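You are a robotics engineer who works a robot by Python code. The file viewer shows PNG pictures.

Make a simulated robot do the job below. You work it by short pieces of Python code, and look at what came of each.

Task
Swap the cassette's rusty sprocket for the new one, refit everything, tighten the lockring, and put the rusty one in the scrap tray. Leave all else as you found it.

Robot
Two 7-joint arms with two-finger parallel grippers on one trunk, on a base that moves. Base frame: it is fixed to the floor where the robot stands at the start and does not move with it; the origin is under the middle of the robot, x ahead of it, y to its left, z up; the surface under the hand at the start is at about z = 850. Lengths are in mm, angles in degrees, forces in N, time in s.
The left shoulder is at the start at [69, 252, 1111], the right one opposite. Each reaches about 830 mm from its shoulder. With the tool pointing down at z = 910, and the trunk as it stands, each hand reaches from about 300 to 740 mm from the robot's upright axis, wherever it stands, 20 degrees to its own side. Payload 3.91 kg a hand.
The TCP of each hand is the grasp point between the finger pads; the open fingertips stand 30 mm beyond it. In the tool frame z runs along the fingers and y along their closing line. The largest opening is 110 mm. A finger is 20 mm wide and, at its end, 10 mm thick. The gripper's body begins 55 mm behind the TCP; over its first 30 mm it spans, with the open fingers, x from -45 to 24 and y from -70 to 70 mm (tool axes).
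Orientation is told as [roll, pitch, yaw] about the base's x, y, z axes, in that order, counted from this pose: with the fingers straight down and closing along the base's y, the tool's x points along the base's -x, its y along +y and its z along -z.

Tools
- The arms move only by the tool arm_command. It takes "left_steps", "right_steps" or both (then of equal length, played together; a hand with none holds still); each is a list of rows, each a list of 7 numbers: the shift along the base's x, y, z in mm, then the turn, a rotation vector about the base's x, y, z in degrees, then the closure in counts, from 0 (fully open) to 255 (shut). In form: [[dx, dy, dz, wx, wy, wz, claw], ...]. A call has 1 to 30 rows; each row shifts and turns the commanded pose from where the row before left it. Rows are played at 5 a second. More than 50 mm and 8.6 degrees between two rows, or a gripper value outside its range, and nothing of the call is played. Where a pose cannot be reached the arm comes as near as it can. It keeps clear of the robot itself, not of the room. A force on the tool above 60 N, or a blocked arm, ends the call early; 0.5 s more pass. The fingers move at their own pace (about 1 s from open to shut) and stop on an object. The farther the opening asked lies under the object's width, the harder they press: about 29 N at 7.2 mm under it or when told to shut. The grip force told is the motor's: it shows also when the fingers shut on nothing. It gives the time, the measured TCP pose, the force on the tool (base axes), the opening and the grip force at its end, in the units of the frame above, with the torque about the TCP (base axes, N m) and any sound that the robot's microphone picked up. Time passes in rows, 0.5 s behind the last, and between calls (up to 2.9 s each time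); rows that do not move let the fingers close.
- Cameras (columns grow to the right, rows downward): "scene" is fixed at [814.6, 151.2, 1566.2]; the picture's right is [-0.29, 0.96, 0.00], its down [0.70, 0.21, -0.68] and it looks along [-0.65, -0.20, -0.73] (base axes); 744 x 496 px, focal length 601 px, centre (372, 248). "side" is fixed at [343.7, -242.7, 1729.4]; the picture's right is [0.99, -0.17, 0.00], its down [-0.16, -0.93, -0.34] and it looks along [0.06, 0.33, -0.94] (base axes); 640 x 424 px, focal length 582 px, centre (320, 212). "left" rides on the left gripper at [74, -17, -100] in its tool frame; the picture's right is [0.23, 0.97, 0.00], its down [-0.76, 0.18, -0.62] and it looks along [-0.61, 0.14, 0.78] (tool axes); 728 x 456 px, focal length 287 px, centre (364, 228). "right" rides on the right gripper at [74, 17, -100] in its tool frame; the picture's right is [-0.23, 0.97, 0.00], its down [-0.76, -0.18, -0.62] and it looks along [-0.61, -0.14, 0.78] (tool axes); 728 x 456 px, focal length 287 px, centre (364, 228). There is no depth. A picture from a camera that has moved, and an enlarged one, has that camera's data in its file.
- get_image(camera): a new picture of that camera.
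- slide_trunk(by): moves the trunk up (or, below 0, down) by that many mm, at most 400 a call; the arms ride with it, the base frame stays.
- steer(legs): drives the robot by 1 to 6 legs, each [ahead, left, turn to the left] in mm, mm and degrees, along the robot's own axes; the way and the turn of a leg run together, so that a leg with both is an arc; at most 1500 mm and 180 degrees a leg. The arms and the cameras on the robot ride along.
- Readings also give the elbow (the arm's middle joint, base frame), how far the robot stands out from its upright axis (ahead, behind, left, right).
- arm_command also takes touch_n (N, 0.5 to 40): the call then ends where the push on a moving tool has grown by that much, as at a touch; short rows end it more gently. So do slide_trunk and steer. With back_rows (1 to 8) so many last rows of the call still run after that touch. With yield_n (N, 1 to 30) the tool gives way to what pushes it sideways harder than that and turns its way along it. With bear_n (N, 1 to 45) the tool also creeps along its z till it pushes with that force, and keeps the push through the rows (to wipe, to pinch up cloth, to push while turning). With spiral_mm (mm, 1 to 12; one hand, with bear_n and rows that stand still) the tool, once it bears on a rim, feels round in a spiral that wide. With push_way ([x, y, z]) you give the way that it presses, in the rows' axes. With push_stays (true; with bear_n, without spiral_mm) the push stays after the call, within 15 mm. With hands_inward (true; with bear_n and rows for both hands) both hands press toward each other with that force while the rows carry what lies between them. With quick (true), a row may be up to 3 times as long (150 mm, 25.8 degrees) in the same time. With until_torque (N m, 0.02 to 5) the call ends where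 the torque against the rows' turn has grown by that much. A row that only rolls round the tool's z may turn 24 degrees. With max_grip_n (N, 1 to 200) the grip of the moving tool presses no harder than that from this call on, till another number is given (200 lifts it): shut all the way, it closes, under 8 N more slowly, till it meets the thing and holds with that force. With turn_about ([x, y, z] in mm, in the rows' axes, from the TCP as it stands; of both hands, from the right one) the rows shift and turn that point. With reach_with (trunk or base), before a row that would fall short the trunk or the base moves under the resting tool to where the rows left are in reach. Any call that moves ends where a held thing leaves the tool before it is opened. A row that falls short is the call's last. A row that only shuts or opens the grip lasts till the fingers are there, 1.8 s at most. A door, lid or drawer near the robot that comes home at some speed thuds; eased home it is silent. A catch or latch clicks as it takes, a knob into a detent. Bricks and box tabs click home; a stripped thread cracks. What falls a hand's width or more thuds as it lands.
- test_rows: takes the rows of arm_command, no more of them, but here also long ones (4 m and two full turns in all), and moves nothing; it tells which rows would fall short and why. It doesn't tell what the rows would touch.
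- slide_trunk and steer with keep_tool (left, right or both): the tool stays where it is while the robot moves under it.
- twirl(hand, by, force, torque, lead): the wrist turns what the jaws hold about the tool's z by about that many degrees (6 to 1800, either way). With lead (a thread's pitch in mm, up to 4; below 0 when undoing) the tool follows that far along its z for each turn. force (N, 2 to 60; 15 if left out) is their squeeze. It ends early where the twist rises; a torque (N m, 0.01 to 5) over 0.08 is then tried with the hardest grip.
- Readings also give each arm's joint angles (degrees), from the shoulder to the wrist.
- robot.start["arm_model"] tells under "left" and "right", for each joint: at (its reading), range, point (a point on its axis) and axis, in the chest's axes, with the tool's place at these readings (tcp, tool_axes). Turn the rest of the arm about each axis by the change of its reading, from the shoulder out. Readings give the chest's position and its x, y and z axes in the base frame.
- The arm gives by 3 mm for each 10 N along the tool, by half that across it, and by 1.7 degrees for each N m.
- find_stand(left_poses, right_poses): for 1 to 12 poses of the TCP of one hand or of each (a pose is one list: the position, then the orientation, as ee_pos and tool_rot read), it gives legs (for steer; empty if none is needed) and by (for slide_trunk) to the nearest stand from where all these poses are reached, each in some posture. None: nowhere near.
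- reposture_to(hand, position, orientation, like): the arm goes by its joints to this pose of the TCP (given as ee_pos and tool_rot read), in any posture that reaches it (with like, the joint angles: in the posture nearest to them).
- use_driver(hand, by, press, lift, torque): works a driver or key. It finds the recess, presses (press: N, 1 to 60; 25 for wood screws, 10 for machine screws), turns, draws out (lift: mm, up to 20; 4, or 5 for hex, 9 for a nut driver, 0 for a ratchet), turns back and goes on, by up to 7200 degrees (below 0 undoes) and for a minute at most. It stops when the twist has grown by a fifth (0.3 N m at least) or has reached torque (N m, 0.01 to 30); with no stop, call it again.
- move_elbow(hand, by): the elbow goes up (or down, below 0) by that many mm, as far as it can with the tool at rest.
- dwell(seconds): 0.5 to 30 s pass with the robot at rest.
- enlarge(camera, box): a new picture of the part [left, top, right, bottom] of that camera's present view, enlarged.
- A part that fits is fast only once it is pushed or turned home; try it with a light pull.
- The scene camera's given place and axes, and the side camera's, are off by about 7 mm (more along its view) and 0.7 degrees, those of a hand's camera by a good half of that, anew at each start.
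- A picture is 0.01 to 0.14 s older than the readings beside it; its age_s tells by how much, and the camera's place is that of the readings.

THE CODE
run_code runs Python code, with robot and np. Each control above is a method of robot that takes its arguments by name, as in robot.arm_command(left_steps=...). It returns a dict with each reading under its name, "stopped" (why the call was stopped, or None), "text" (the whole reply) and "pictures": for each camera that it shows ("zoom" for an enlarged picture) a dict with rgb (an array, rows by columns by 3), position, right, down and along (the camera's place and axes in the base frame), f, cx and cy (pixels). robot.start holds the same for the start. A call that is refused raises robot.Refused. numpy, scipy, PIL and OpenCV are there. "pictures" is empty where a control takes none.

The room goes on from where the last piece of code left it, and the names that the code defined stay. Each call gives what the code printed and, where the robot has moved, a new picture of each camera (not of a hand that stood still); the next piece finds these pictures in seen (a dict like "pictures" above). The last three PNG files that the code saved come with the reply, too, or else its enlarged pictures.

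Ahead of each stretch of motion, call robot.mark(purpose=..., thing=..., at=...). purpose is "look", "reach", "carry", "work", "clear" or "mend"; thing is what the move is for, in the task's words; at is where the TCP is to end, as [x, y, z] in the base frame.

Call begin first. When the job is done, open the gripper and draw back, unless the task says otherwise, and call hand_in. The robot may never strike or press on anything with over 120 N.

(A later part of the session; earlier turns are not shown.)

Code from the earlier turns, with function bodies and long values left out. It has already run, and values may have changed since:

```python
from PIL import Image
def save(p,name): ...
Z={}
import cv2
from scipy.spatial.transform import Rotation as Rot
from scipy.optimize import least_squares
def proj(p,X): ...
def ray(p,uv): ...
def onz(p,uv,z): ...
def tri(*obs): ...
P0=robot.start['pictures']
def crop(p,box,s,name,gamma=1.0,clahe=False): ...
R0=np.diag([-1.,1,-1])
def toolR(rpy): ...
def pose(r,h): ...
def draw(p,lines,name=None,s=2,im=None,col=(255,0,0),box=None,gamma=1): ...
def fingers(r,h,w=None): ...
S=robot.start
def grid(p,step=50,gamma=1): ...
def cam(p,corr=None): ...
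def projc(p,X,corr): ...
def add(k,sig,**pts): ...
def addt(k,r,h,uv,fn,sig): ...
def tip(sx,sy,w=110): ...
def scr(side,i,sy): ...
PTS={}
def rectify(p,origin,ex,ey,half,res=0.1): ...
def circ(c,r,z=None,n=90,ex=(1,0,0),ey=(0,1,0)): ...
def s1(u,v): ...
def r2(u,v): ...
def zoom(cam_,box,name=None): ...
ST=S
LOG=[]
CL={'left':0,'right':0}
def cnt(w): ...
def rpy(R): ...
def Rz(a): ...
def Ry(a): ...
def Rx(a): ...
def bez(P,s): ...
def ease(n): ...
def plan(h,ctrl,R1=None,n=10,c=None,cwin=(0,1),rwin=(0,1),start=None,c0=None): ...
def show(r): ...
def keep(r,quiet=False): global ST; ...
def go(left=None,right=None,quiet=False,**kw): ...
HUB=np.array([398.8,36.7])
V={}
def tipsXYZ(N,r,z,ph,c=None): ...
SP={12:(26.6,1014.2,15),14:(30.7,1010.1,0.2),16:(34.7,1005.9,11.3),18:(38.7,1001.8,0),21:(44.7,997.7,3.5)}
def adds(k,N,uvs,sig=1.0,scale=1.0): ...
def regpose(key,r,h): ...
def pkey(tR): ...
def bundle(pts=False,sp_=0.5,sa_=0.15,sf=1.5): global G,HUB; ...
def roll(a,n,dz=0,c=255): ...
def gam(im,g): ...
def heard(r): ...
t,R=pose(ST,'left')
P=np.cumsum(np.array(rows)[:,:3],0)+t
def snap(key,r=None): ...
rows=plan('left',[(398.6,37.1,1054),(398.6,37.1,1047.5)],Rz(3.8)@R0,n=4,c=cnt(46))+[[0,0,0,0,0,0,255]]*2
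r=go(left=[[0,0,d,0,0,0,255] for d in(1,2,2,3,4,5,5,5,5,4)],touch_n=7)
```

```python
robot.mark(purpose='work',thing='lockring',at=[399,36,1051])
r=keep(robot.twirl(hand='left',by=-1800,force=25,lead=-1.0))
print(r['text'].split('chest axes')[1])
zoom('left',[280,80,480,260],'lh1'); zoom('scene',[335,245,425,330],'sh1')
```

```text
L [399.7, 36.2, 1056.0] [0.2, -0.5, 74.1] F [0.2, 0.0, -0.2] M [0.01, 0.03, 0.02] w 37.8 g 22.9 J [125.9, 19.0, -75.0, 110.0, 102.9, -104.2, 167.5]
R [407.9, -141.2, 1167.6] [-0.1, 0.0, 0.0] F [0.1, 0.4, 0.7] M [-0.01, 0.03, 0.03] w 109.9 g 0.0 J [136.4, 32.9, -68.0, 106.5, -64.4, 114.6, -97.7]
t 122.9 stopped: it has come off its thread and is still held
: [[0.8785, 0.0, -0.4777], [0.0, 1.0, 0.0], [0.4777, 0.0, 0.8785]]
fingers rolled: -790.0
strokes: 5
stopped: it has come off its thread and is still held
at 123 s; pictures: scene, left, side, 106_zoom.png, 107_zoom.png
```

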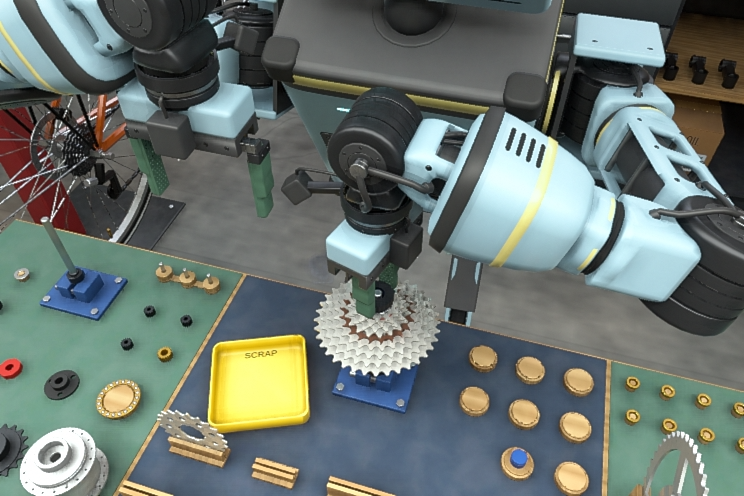

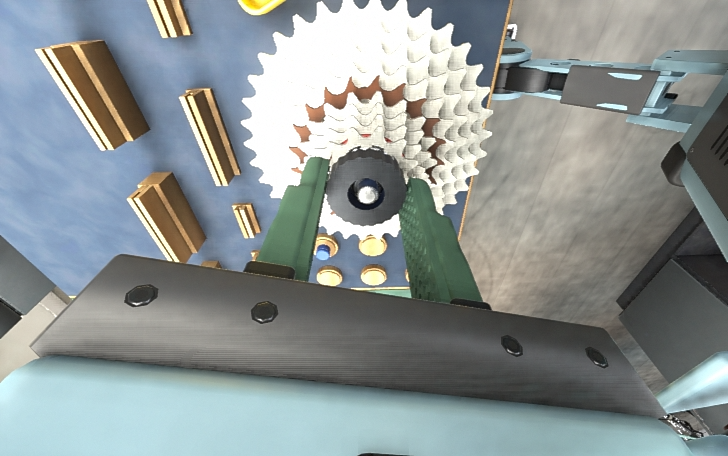

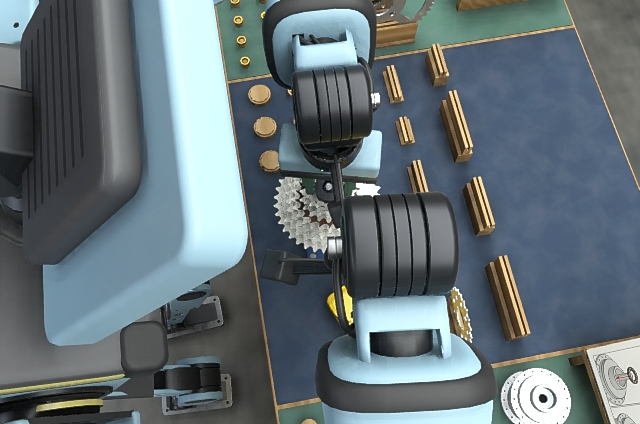

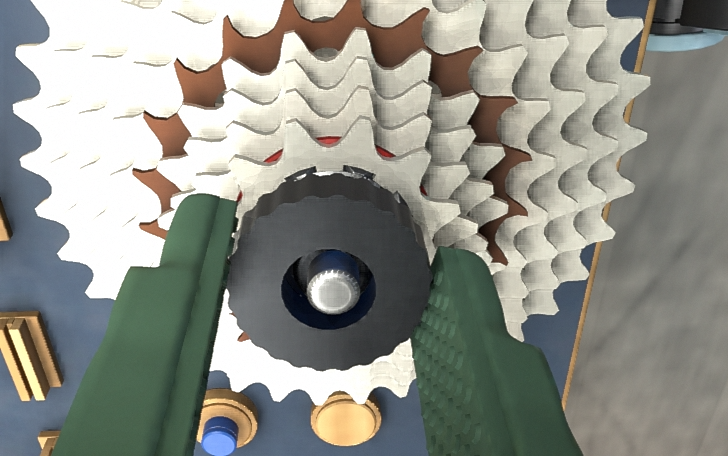

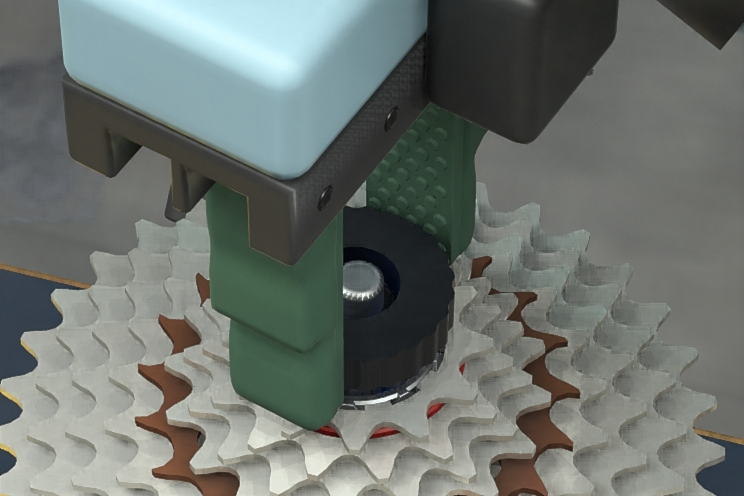

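```python
snap('ring_off2'); CL['left']=255
RINGP=PTS['B2'].copy()
robot.mark(purpose='carry',thing='lockring',at=[RINGP[0],RINGP[1],898])
r=go(left=[[0,0,d,0,0,0,255] for d in(3,5,5,5,5,5)],touch_n=8,max_grip_n=200); heard(r)
zoom('scene',[335,245,425,330],'si1'); zoom('right',[520,0,728,130],'ri1')
if r['stopped'] is None and r['left_gripper_width']>36:
    t,R=pose(ST,'left')
    rows=plan('left',[t+[0,25,25],(RINGP[0],RINGP[1],1110),(RINGP[0],RINGP[1],1000),(RINGP[0],RINGP[1],908)],Rz(0)@R0,n=15,c=255,rwin=(0,0.8))
    print(np.abs(np.array(rows)).max(0))
    r=go(left=rows)
    zoom('scene',[335,260,425,340],'si2'); zoom('side',[290,160,370,225],'di2'); zoom('right',[540,0,680,110],'ri2')
```

```text
L [398.7, 37.2, 1083.6] [0.2, -0.5, 74.1] F [-0.2, 0.7, -1.1] M [0.03, 0.0, 0.0] w 37.6 g 29.6 J [137.3, 20.1, -82.6, 107.9, 111.2, -97.8, 164.3]
R [407.6, -141.0, 1167.6] [-0.1, 0.0, 0.0] F [-0.3, -0.5, 0.2] M [-0.02, 0.0, 0.02] w 109.9 g 0.0 J [136.3, 32.9, -68.0, 106.6, -64.5, 114.6, -97.7]
t 124.6 stopped: None
[]
[  0.25  30.01  29.54   0.05   0.03   7.88 255.  ]
L [397.0, 234.1, 907.2] [0.0, 0.2, 0.1] F [-0.6, -1.6, -0.6] M [0.0, 0.01, 0.01] w 37.6 g 28.5 J [113.9, 57.3, -88.0, 129.0, 86.9, -90.1, 71.7]
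R [407.8, -141.2, 1167.5] [-0.1, 0.0, 0.0] F [0.8, -0.1, 0.4] M [0.04, -0.02, -0.04] w 109.9 g 0.0 J [136.6, 32.8, -67.9, 106.4, -64.3, 114.7, -97.7]
t 128.1 stopped: None
at 128 s; pictures: scene, left, side, 117_zoom.png, 118_zoom.png, 119_zoom.png
```

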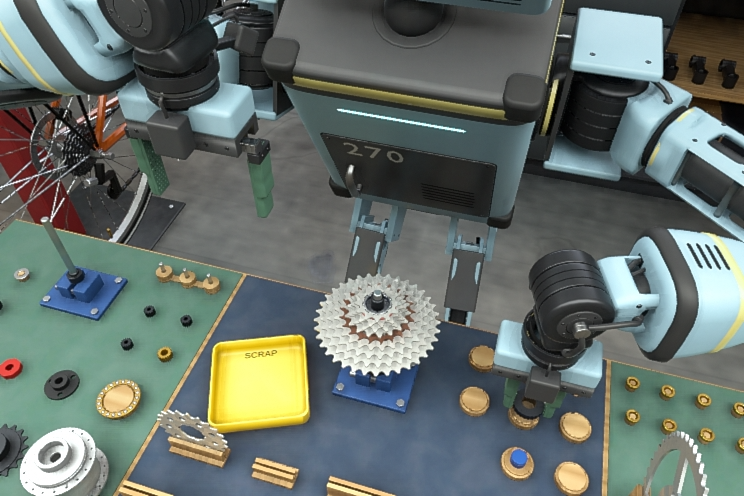

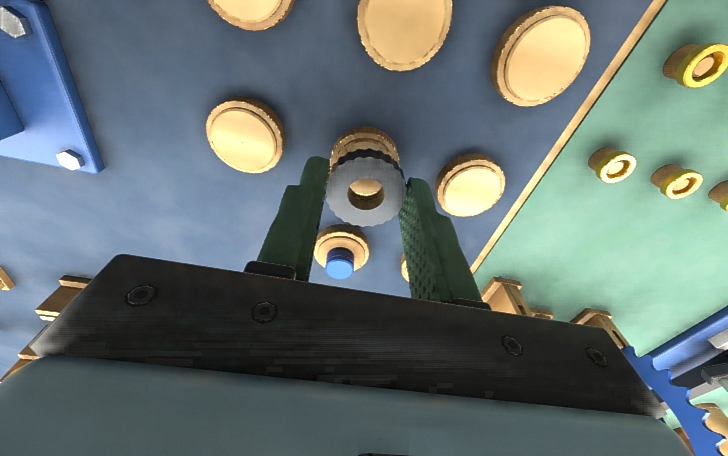

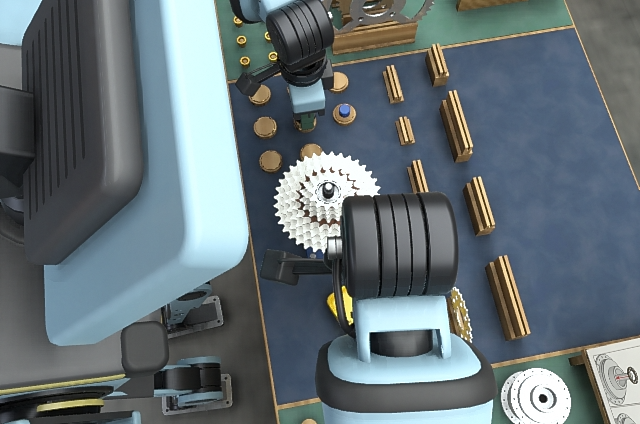

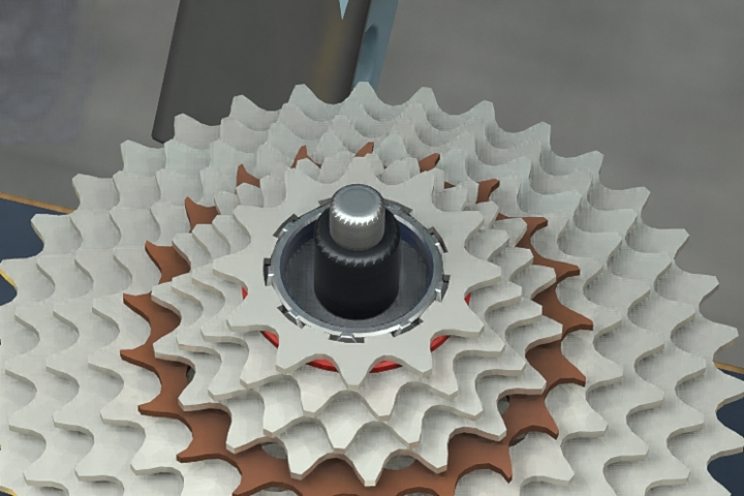

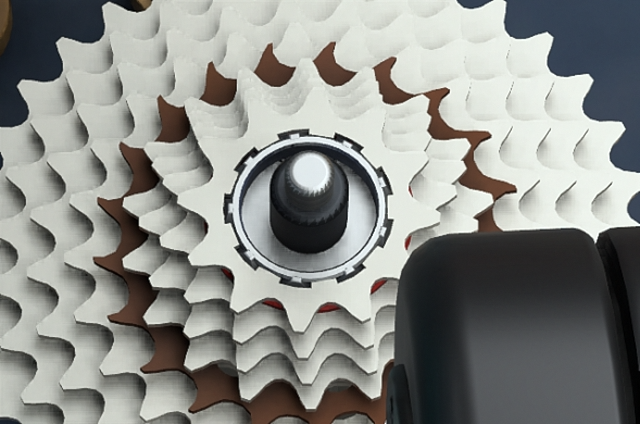

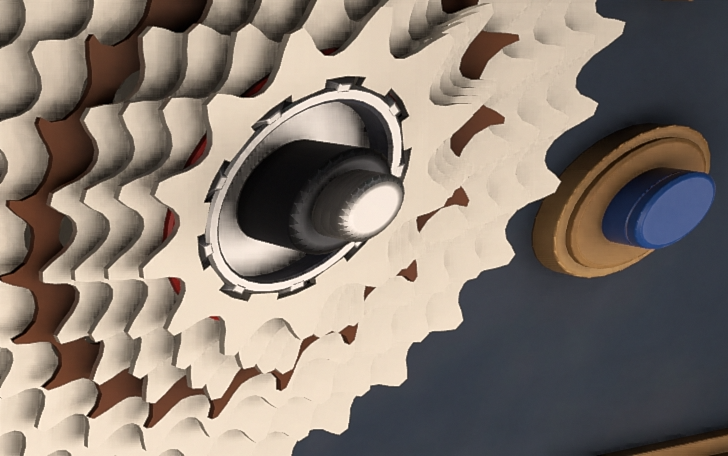

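```python
r=go(left=[[0,0,-2.5,0,0,0,255]]*7,touch_n=2.5); heard(r)
snap('ring_down')
ims=[rectify(Z[k],[*HUB,1014.3],(0,1,0),(-1,0,0),21,0.07) for k in('si2','di2','ri2')]
Image.fromarray(np.hstack(ims)).save('a.png')
crop(Z['si1'],[150,0,600,420],2,'b.png',gamma=0.6)
```

```text
L [396.7, 232.8, 897.3] [0.0, 0.2, 0.2] F [0.1, 0.8, 0.2] M [0.01, 0.03, 0.02] w 37.6 g 28.6 J [112.5, 57.3, -88.6, 129.0, 85.2, -89.2, 71.9]
R [407.7, -141.2, 1167.6] [-0.1, 0.0, 0.0] F [0.4, -0.1, 0.0] M [-0.04, 0.0, 0.01] w 109.9 g 0.0 J [136.6, 32.8, -67.9, 106.4, -64.3, 114.7, -97.6]
t 129.8 stopped: stopped in row 6 (left hand): the force on the tool changed by as much as was asked; the commanded pose now lies on the row's line, as far along as the tool got
[]
at 130 s; pictures: scene, left, side, a.png, b.png
```

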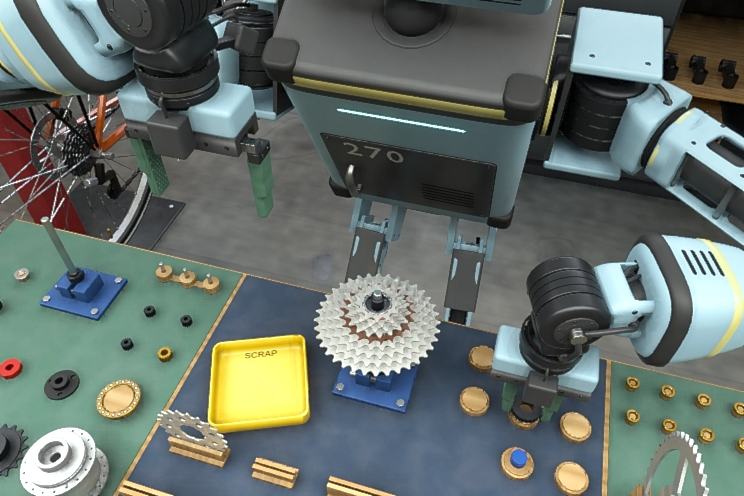

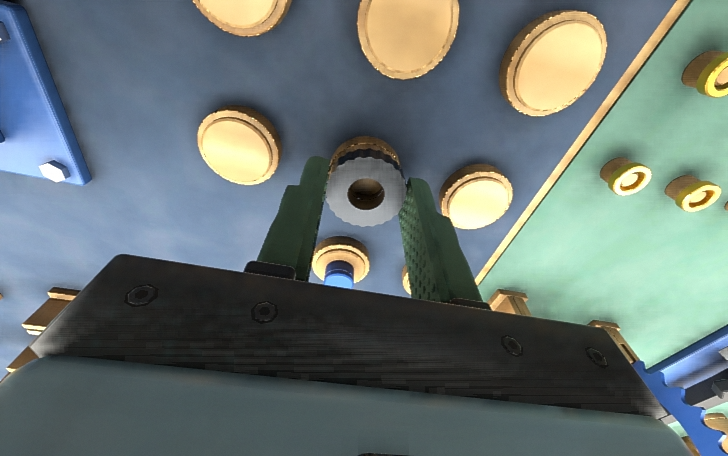

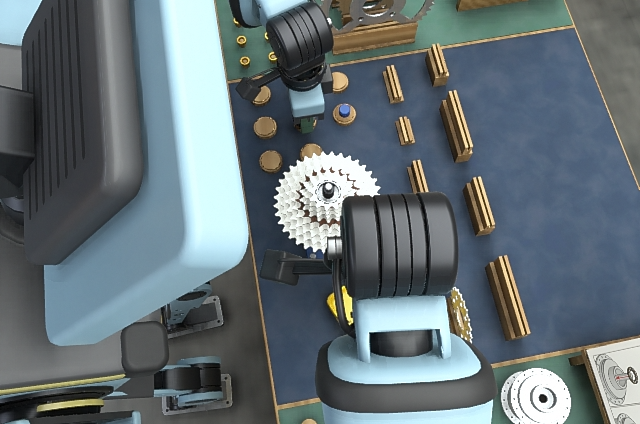

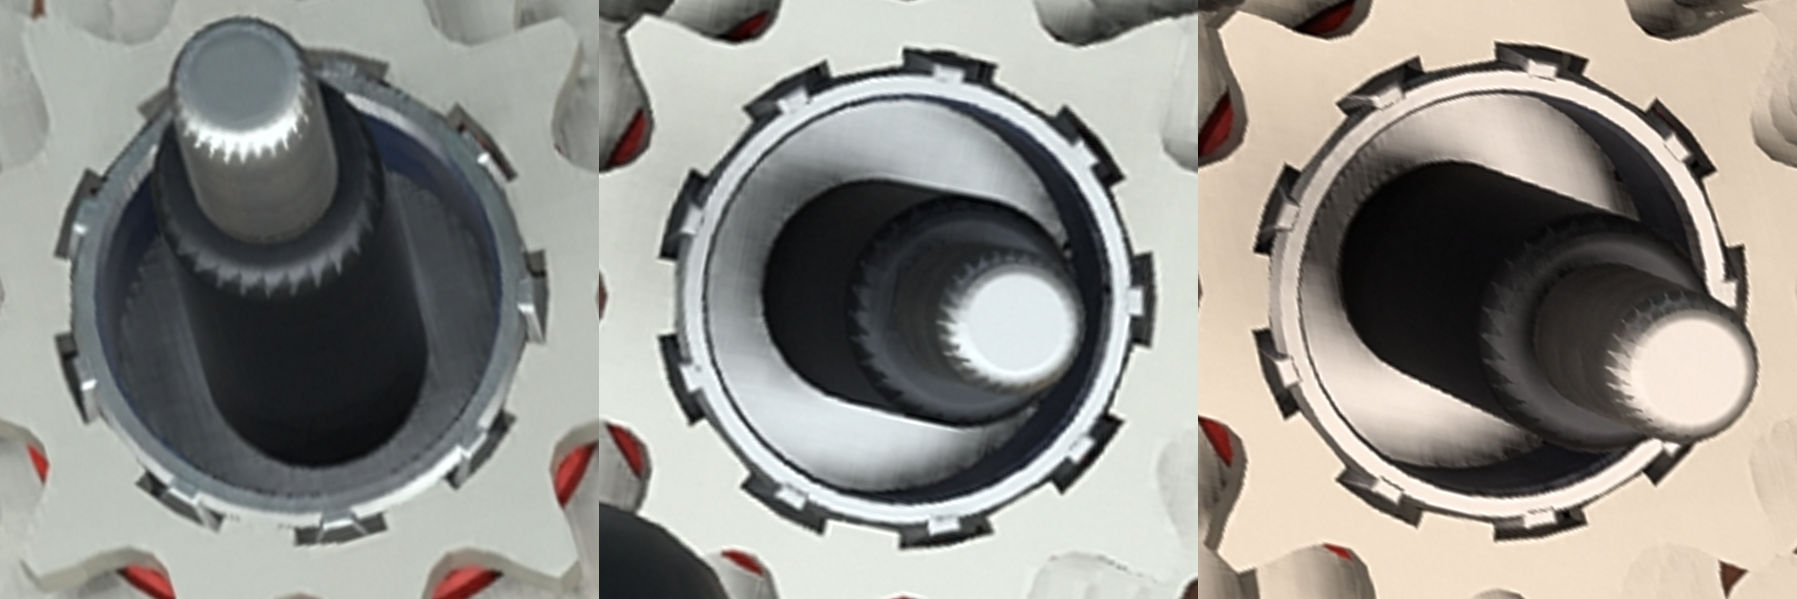

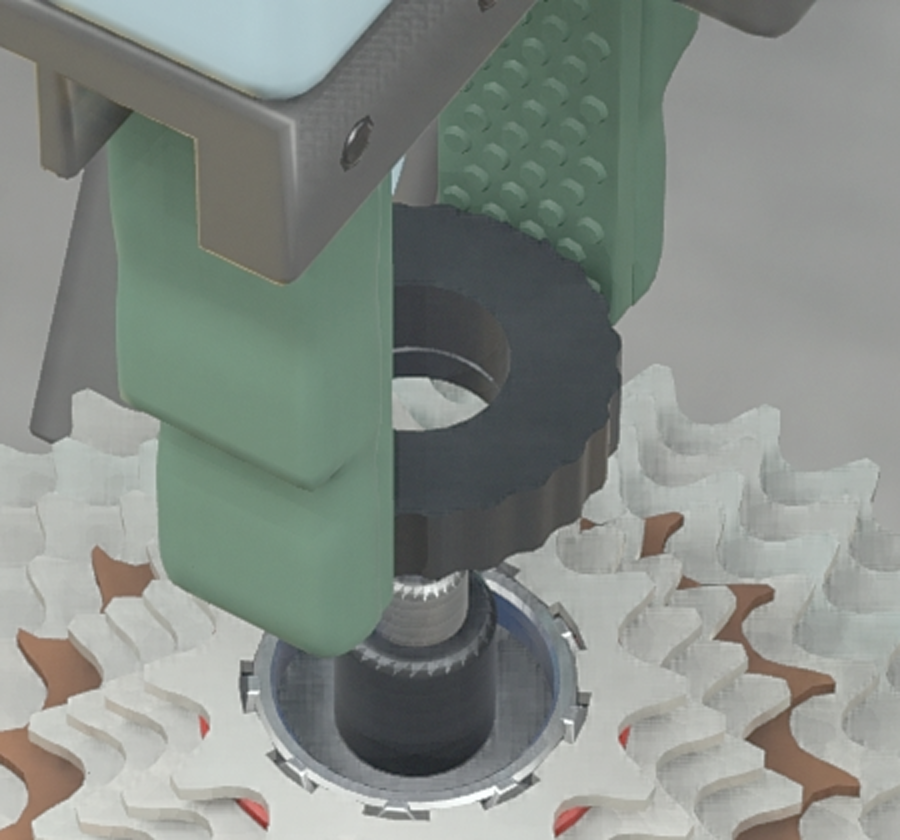

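```python
robot.mark(purpose='clear',thing='lockring',at=[396.7,232.8,930])
go(left=[[0,0,0,0,0,0,cnt(50)]],quiet=True)
robot.mark(purpose='reach',thing='the four sprockets above the rusty one',at=[398.8,36.8,1028])
t,R=pose(ST,'left')
rows=plan('left',[t+[0,0,160],(398,200,1130),(398.8,36.8,1170),(398.8,36.8,1045)],R0,n=18,c=cnt(84),cwin=(0.2,0.7))
P=np.cumsum(np.array(rows)[:,:3],0)+t; print(P[6:])
r=go(left=rows); snap('st_over')
zoom('left',[250,50,510,270],'lj1'); zoom('scene',[325,250,435,350],'sj1')
```

```text
[[ 397.08  216.09 1026.81]
 [ 397.31  201.92 1057.19]
 [ 397.59  180.84 1084.56]
 [ 397.9   153.38 1105.46]
 [ 398.2   122.05 1117.16]
 [ 398.45   90.72 1117.94]
 [ 398.64   64.46 1107.55]
 [ 398.74   47.77 1089.75]
 [ 398.78   40.05 1071.44]
 [ 398.8    37.4  1057.01]
 [ 398.8    36.84 1048.03]
 [ 398.8    36.8  1045.  ]]
L [399.2, 37.3, 1045.2] [0.1, -0.2, -0.2] F [0.3, -0.5, -0.6] M [0.0, 0.02, 0.04] w 84.4 g 0.0 J [135.0, 21.2, -86.8, 111.1, 107.7, -92.8, 90.7]
R [407.8, -141.1, 1167.5] [-0.1, 0.0, 0.0] F [0.1, -0.8, -0.3] M [0.01, -0.01, -0.01] w 109.9 g 0.1 J [136.3, 32.9, -68.1, 106.6, -64.5, 114.5, -97.7]
t 134.4 stopped: None
at 134 s; pictures: scene, left, side, 133_zoom.png, 134_zoom.png
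```

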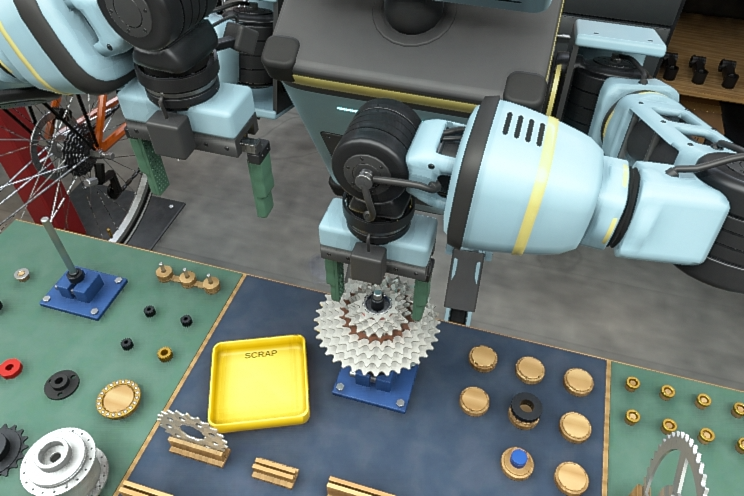

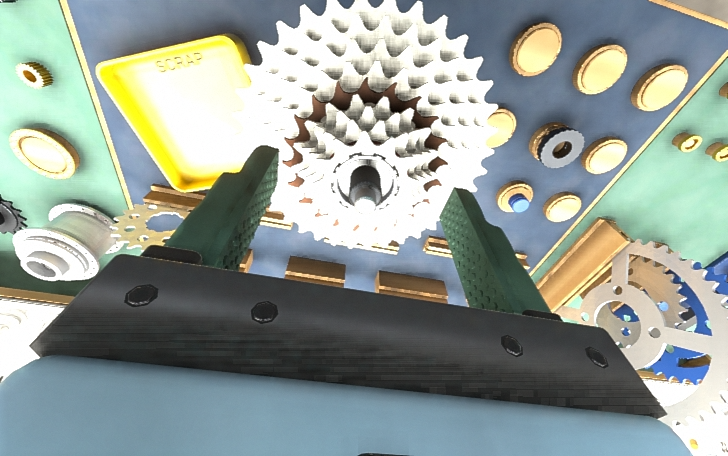

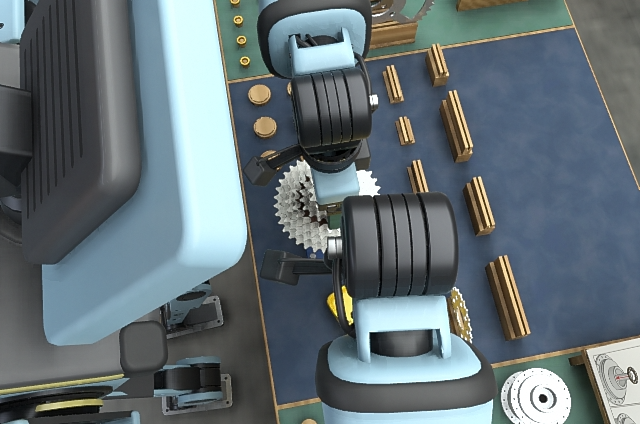

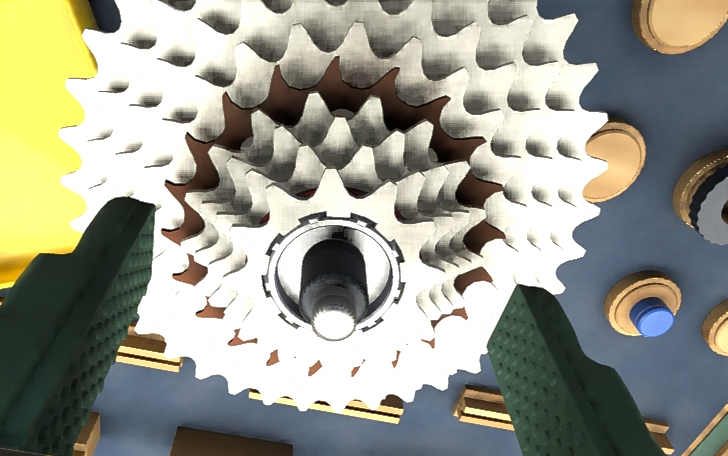

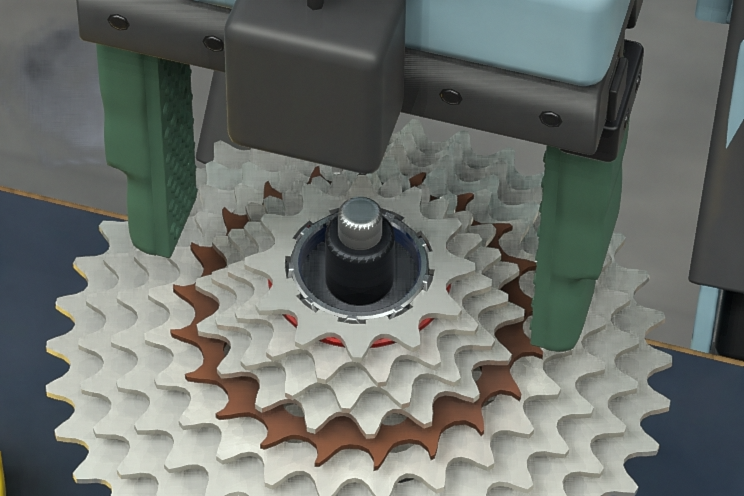

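```python
def rusty_tips(p,dx=(0,0,0),rad=7):
    im=p['rgb'].astype(float); m=((im[...,0]-im[...,2])/(im.sum(2)+20)>0.10)&(im[...,0]>im[...,1]*1.25)
    T=tipsXYZ(21,*SP[21]); uv=proj(p,T); inner=proj(p,tipsXYZ(21,SP[21][0]-3,*SP[21][1:]))
    ys,xs=np.nonzero(m); Q=np.c_[xs,ys]+0.5; out=[]
    for i in range(21):
        d=uv[i]-inner[i]; L=np.linalg.norm(d); d/=L
        near=Q[np.linalg.norm(Q-uv[i],axis=1)<max(rad,L*1.2)]
        if len(near)<6: continue
        s=near@d; q=near[s>s.max()-1.2].mean(0)+0.8*d; out.append((i,q))
    return out
def relpose(p,obs,tR,rot=False):
    """shift of the camera (world) that best explains obs [(X,uv)]"""
    X=np.array([o[0] for o in obs]); U=np.array([o[1] for o in obs])
    def f(x):
        Xc=X-x[:3]
        if rot: Xc=(Xc-tR[0])@Rot.from_rotvec(np.radians(x[3:])).as_matrix()+tR[0]
        return np.r_[(proj(p,Xc)-U).ravel(),x[3:]/0.3]
    s=least_squares(f,np.zeros(6),loss='soft_l1'); return s.x,np.sqrt(np.mean(s.fun**2))
def tipfit(p,tR,rot=False):
    T=tipsXYZ(21,*SP[21]); ob=[(T[i],q) for i,q in rusty_tips(p)]
    return relpose(p,ob,tR,rot)+(len(ob),)
for k,v in(('la2','a1'),('lb1','b1'),('lb2','b2'),('lb3','b3'),('lb4','ring_off'),('lg1','ring_grip2'),('lh1','ring_off2'),('lj1','st_over')):
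    x,e,n=tipfit(Z[k],pose(V[v],'left')); print(k,V[v]['left_ee_pos'],V[v]['left_tool_rot'],x[:3],'true',pose(V[v],'left')[0]+x[:3],round(e,2),n)
L=[q[None] for N in(18,21) for q in tipsXYZ(N,*SP[N])]
draw(Z['lj1'],L+fingers(ST,'left'),'a.png'); draw(Z['sj1'],L+fingers(ST,'left'),'b.png')
```

```text
la2 [398.3, 37.1, 1074.4] [-0.4, 0.1, -140.0] [-0.03 -1.17 -0.52] true [ 398.27   35.93 1073.88] 1.0 20
lb1 [398.7, 37.4, 1048.9] [0.3, 0.0, -140.0] [-0.18 -1.82  0.7 ] true [ 398.52   35.58 1049.6 ] 1.84 18
lb2 [398.7, 37.3, 1048.9] [0.2, 0.0, -130.8] [ 0.7  -1.08 -0.67] true [ 399.4    36.22 1048.23] 1.24 17
lb3 [398.6, 37.0, 1049.4] [0.2, 0.1, 40.2] [-0.4  -0.71  0.42] true [ 398.2    36.29 1049.82] 0.98 17
lb4 [398.4, 36.9, 1050.8] [-0.2, 0.5, 3.8] [-0.93 -0.1   0.5 ] true [ 397.47   36.8  1051.3 ] 1.44 17
lg1 [399.1, 35.9, 1048.2] [-0.1, 0.2, 3.8] [ 0.32 -0.94 -0.38] true [ 399.42   34.96 1047.82] 1.32 17
lh1 [399.7, 36.2, 1056.0] [0.2, -0.5, 74.1] [-1.54 -1.4  -0.23] true [ 398.16   34.8  1055.77] 1.62 13
lj1 [399.2, 37.3, 1045.2] [0.1, -0.2, -0.2] [-0.28 -0.23 -0.26] true [ 398.92   37.07 1044.94] 0.78 21
at 134 s; pictures: a.png, b.png
```

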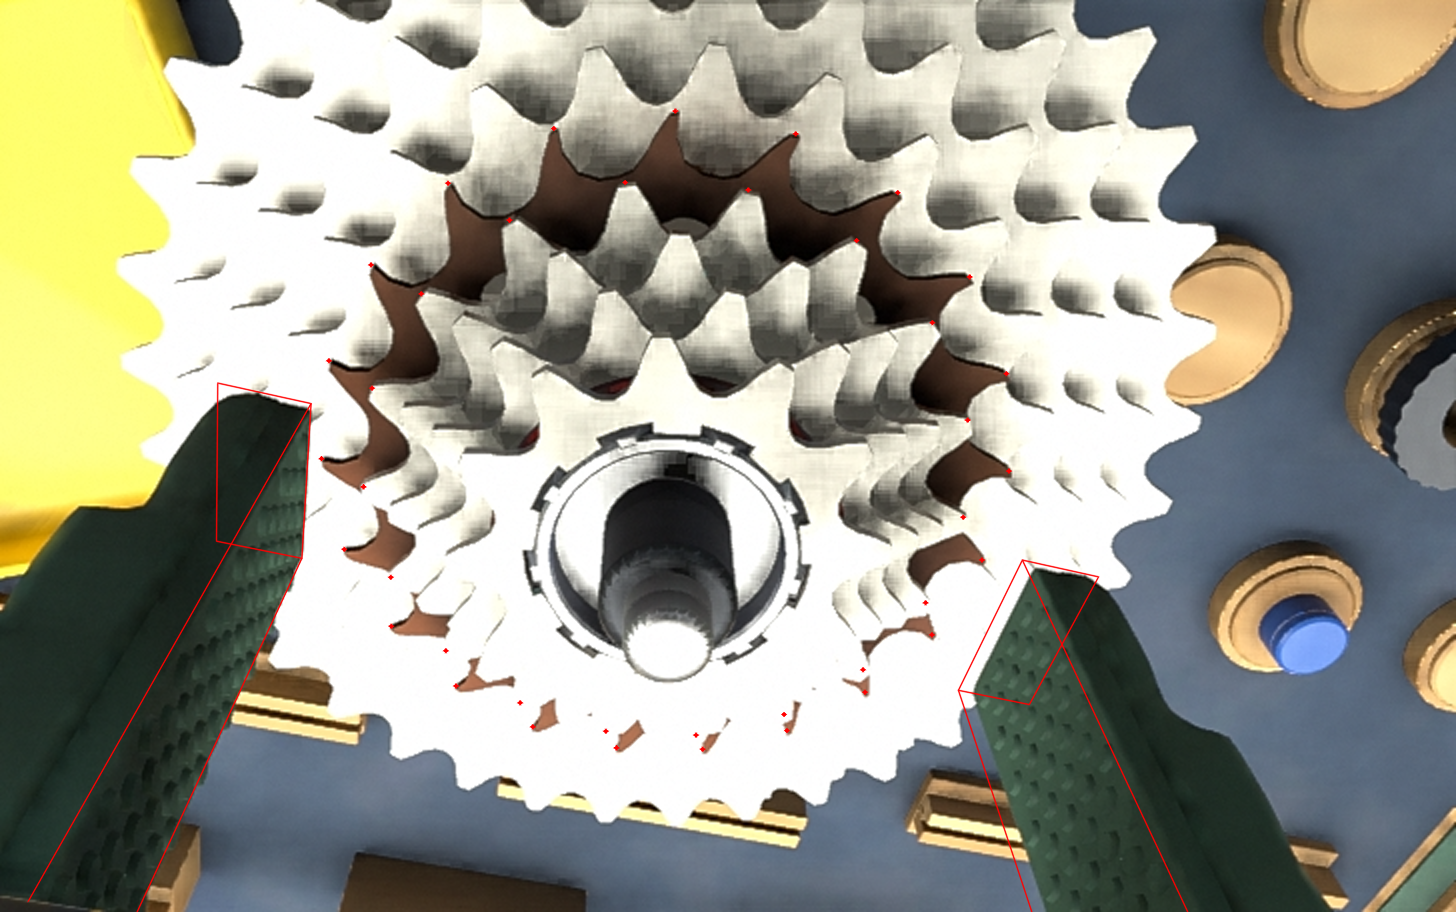

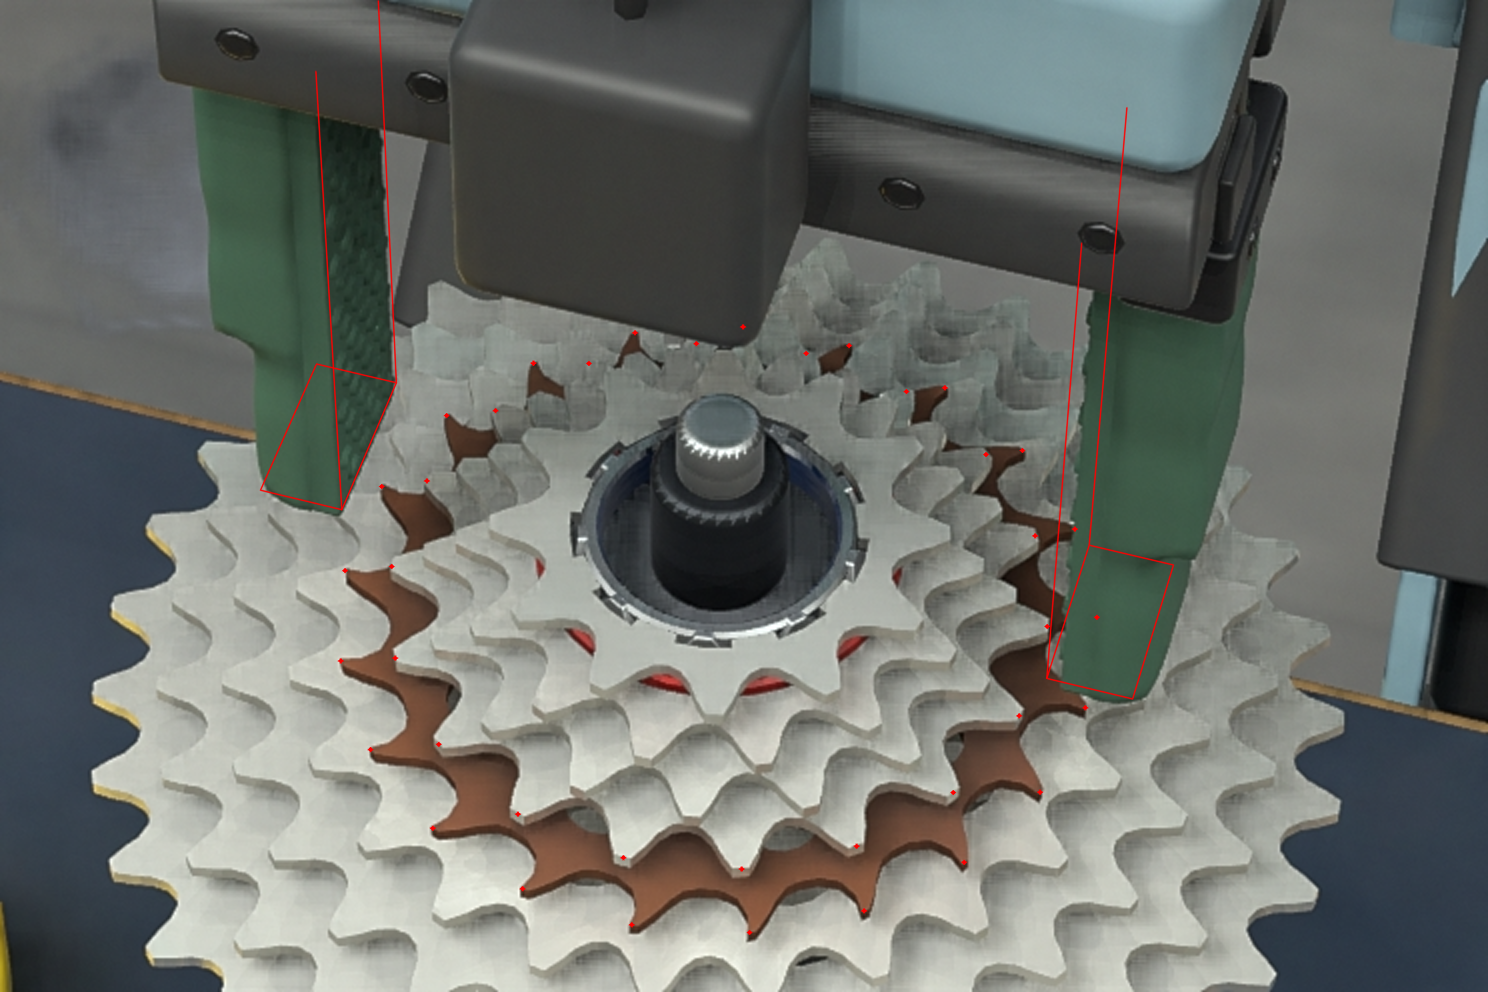

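```python
ims=[]
for k in('lb1','lb3'):
    im=draw(Z[k],[q[None] for q in tipsXYZ(21,*SP[21])]+[circ(HUB,9.5,1038.5)],s=1.5)
    for i,q in rusty_tips(Z[k]): cv2.circle(im,tuple((q*1.5).astype(int)),2,(0,0,255),-1)
    ims.append(im[:,130:880]); print(Z[k]['position'],Z[k]['along'])
Image.fromarray(np.hstack(ims)).save('a.png')
```

```text
[ 444.3  100.2 1148.5] [-0.37 -0.5  -0.78]
[ 353.7  -21.7 1149.7] [ 0.37  0.5  -0.78]
at 134 s; pictures: a.png
```

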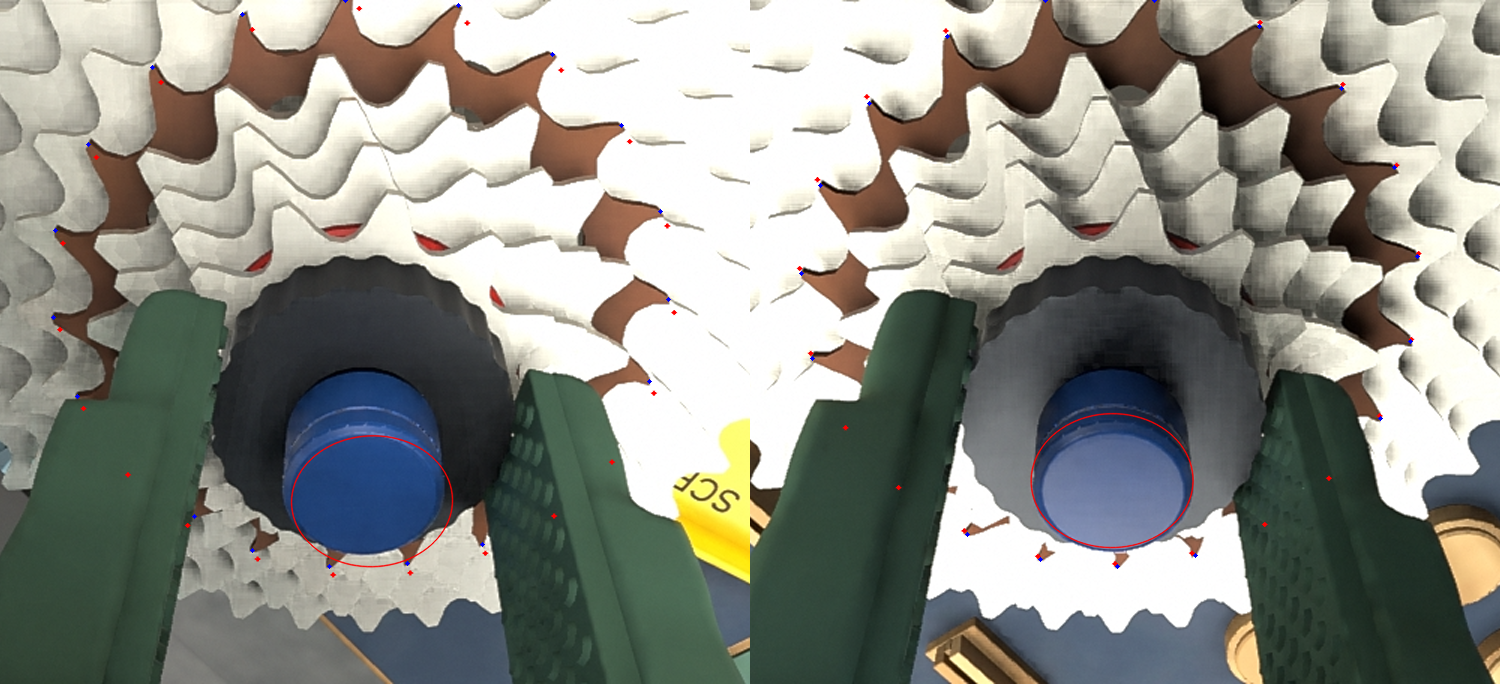

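```python
def rawcam(p):
    R=np.array([p['right'],p['down'],p['along']],float);u,_,vt=np.linalg.svd(R);return np.array(p['position'],float),u@vt
oc0,Rc0=rawcam(P0['left']); t0,Rt0=pose(S,'left')
for k,v in(('l1',None),('la2','a1'),('lb1','b1'),('lb2','b2'),('lb3','b3'),('lb4','ring_off'),('ld1','cap_grip'),('ld2','cap_up'),('lg1','ring_grip2'),('lh1','ring_off2'),('lj1','st_over')):
    t,R=pose(V[v] if v else S,'left'); o,Rc=rawcam(Z[k])
    print(k,R.T@(o-t),Rot.from_matrix((Rc@R).T@(Rc0@Rt0)).as_rotvec(degrees=True))
```

```text
l1 [  73.12  -16.18 -100.7 ] [0. 0. 0.]
la2 [  74.33  -18.   -102.85] [-0.05 -0.04  0.06]
lb1 [ 75.3  -18.27 -99.7 ] [ 0.02 -0.08  0.01]
lb2 [  74.46  -18.21 -101.06] [-0.01 -0.04  0.05]
lb3 [  72.36  -15.5  -100.23] [ 0.17 -0.01  0.05]
lb4 [  71.84  -15.48 -100.12] [ 0.07 -0.02  0.07]
ld1 [ 72.97 -15.41 -99.58] [0.07 0.06 0.16]
ld2 [ 71.98 -16.38 -99.85] [0.13 0.04 0.06]
lg1 [  73.91  -13.73 -101.32] [ 0.06 -0.11 -0.01]
lh1 [  71.02  -17.01 -100.48] [ 0.15 -0.07  0.12]
lj1 [  72.69  -15.38 -100.78] [ 0.15  0.12 -0.02]
at 134 s; pictures: none, as the robot has not moved
```

```python
rows_=[]
for k,v in(('la2','a1'),('lb1','b1'),('lb2','b2'),('lb3','b3'),('lb4','ring_off'),('ld1','cap_grip'),('ld2','cap_up'),('lg1','ring_grip2'),('lh1','ring_off2'),('lj1','st_over')):
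    t,R=pose(V[v],'left'); p=dict(Z[k])
    for it in range(2):
        x,e,n=tipfit(p,(t,R)); p['position']=np.array(p['position'])+x[:3]
    o=cam(p)[0]; rows_.append((k,t,R,o,e,n))
    print(k,t,rpy(R),'cam in tool',R.T@(o-t),round(e,2),n)
# constant tool offset + constant world offset
A=np.vstack([np.c_[R,np.eye(3)[:,:2]] for k,t,R,o,e,n in rows_]); b=np.concatenate([o-t for k,t,R,o,e,n in rows_])
s=np.linalg.lstsq(A,b,rcond=None)[0]; print(s); print((b-A@s).reshape(-1,3))
```

```text
la2 [ 398.3   37.1 1074.4] [  -0.4    0.1 -140. ] cam in tool [ 71.25 -18.88 -96.91] 1.0 20
lb1 [ 398.7   37.4 1048.9] [   0.3    0.  -140. ] cam in tool [ 71.68 -18.76 -94.98] 1.84 18
lb2 [ 398.7   37.3 1048.9] [   0.2    0.  -130.8] cam in tool [ 71.79 -18.76 -94.97] 1.24 17
lb3 [ 398.6   37.  1049.4] [ 0.2  0.1 40.2] cam in tool [ 70.82 -17.58 -95.23] 0.98 17
lb4 [ 398.4   36.9 1050.8] [-0.2  0.5  3.8] cam in tool [ 70.47 -17.31 -95.19] 1.44 17
ld1 [ 398.7   36.8 1059.3] [ 0.2 -0.1  3.9] cam in tool [ 70.97 -17.33 -95.23] 3.84 13
ld2 [ 397.9   37.7 1085.6] [ 0.1 -0.1  3.8] cam in tool [ 69.78 -18.78 -95.14] 0.79 10
lg1 [ 399.1   35.9 1048.2] [-0.1  0.2  3.8] cam in tool [ 71.34 -16.47 -95.52] 1.32 17
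lh1 [ 399.7   36.2 1056. ] [ 0.2 -0.5 74.1] cam in tool [ 70.56 -17.7  -94.92] 2.55 14
lj1 [ 399.2   37.3 1045.2] [ 0.1 -0.2 -0.2] cam in tool [ 70.68 -17.4  -95.09] 0.77 21
[ 70.95 -18.18 -95.32   0.07   0.74]
[[-0.29 -0.02  1.6 ]
 [ 0.11  0.17 -0.34]
 [ 0.04  0.28 -0.35]
 [-0.36 -0.19 -0.09]
 [ 0.34  0.16 -0.14]
 [-0.16  0.1  -0.08]
 [ 1.13 -1.26 -0.18]
 [-0.58  0.94  0.19]
 [-0.44 -0.23 -0.39]
 [ 0.2   0.05 -0.22]]
at 134 s; pictures: none, as the robot has not moved
```

```python
rows=[[-0.4,-0.2,-4,-0.1,0.2,0.2,cnt(81)],[-0.3,-0.1,-4,0,0,0,cnt(81)],[0,0,-3,0,0,0,cnt(81)]]+[[0,0,-1.5,0,0,0,cnt(81)]]*2+[[0,0,-1,0,0,0,cnt(81)]]*6
r=go(left=rows,touch_n=2.5); heard(r); snap('st_touch')
zoom('left',[250,50,510,270],'lj2'); zoom('scene',[325,260,435,350],'sj2'); zoom('right',[500,0,700,130],'rj2')
```

```text
L [397.5, 36.4, 1028.9] [0.1, -0.2, -0.2] F [0.3, 0.6, 2.0] M [0.01, -0.01, -0.01] w 80.6 g 0.0 J [133.5, 21.1, -87.8, 112.2, 105.8, -91.7, 91.5]
R [407.8, -141.1, 1167.6] [-0.1, 0.0, 0.0] F [0.1, 0.2, 0.3] M [0.02, 0.0, -0.03] w 109.9 g 0.1 J [136.3, 32.9, -68.1, 106.6, -64.5, 114.5, -97.7]
t 136.8 stopped: stopped in row 10 (left hand): the force on the tool changed by as much as was asked; the commanded pose now lies on the row's line, as far along as the tool got
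[]
at 137 s; pictures: scene, left, side, 141_zoom.png, 142_zoom.png, 143_zoom.png
```

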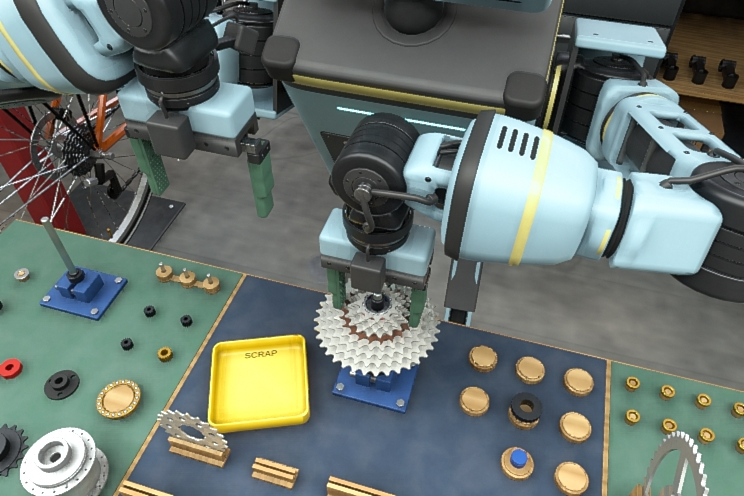

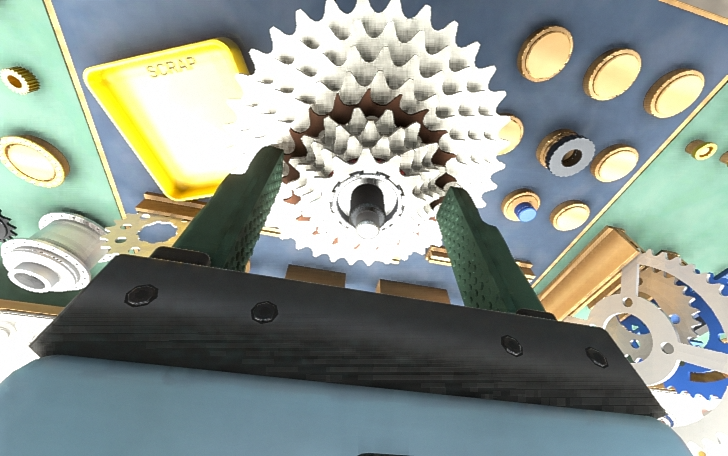

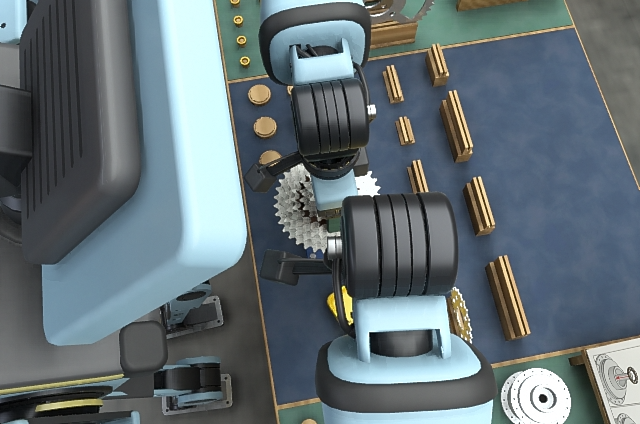

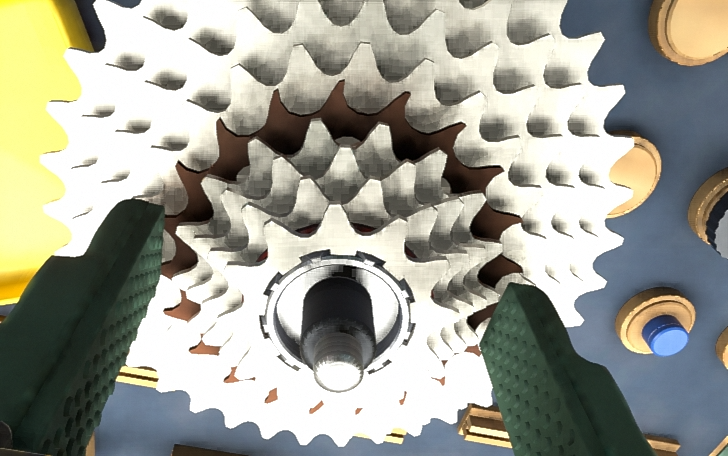

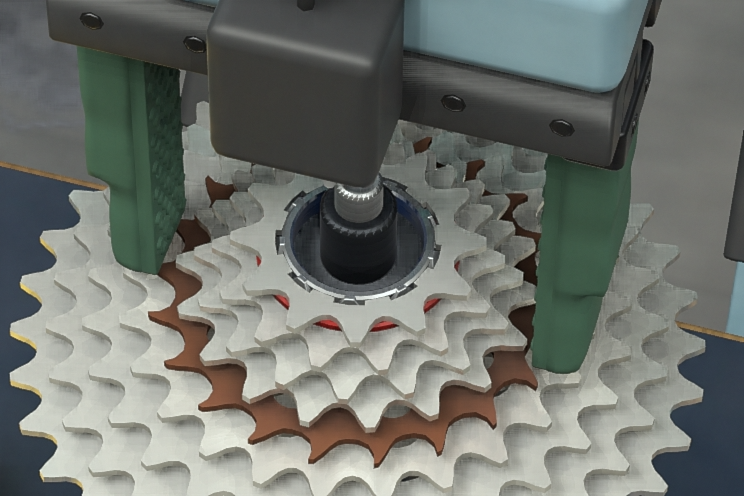

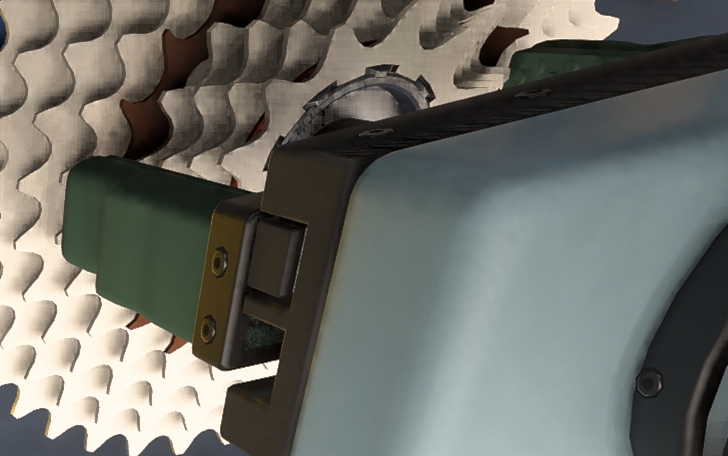

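```python
CT={'left':np.array([70.95,-18.18,-95.32])}; WOFF=np.array([0.07,0.74,0])
def truepose(k,v,h='left'):
    t,R=pose(V[v],h); p=dict(Z[k])
    for it in range(3):
        x,e,n=tipfit(p,(t,R)); p['position']=np.array(p['position'])+x[:3]
    return cam(p)[0]-R@CT[h]-WOFF,e,n,p
tp,e,n,p=truepose('lj2','st_touch'); print(tp,e,n)
r_=dict(V['st_touch']); r_['left_ee_pos']=tp+WOFF
L=[q[None] for N in(18,21) for q in tipsXYZ(N,*SP[N])]
draw(p,L+fingers(r_,'left'),'a.png'); draw(Z['sj2'],L+fingers(r_,'left'),'b.png')
```

```text
[ 398.49   36.09 1029.31] 2.602381915872244 20
at 137 s; pictures: a.png, b.png
```

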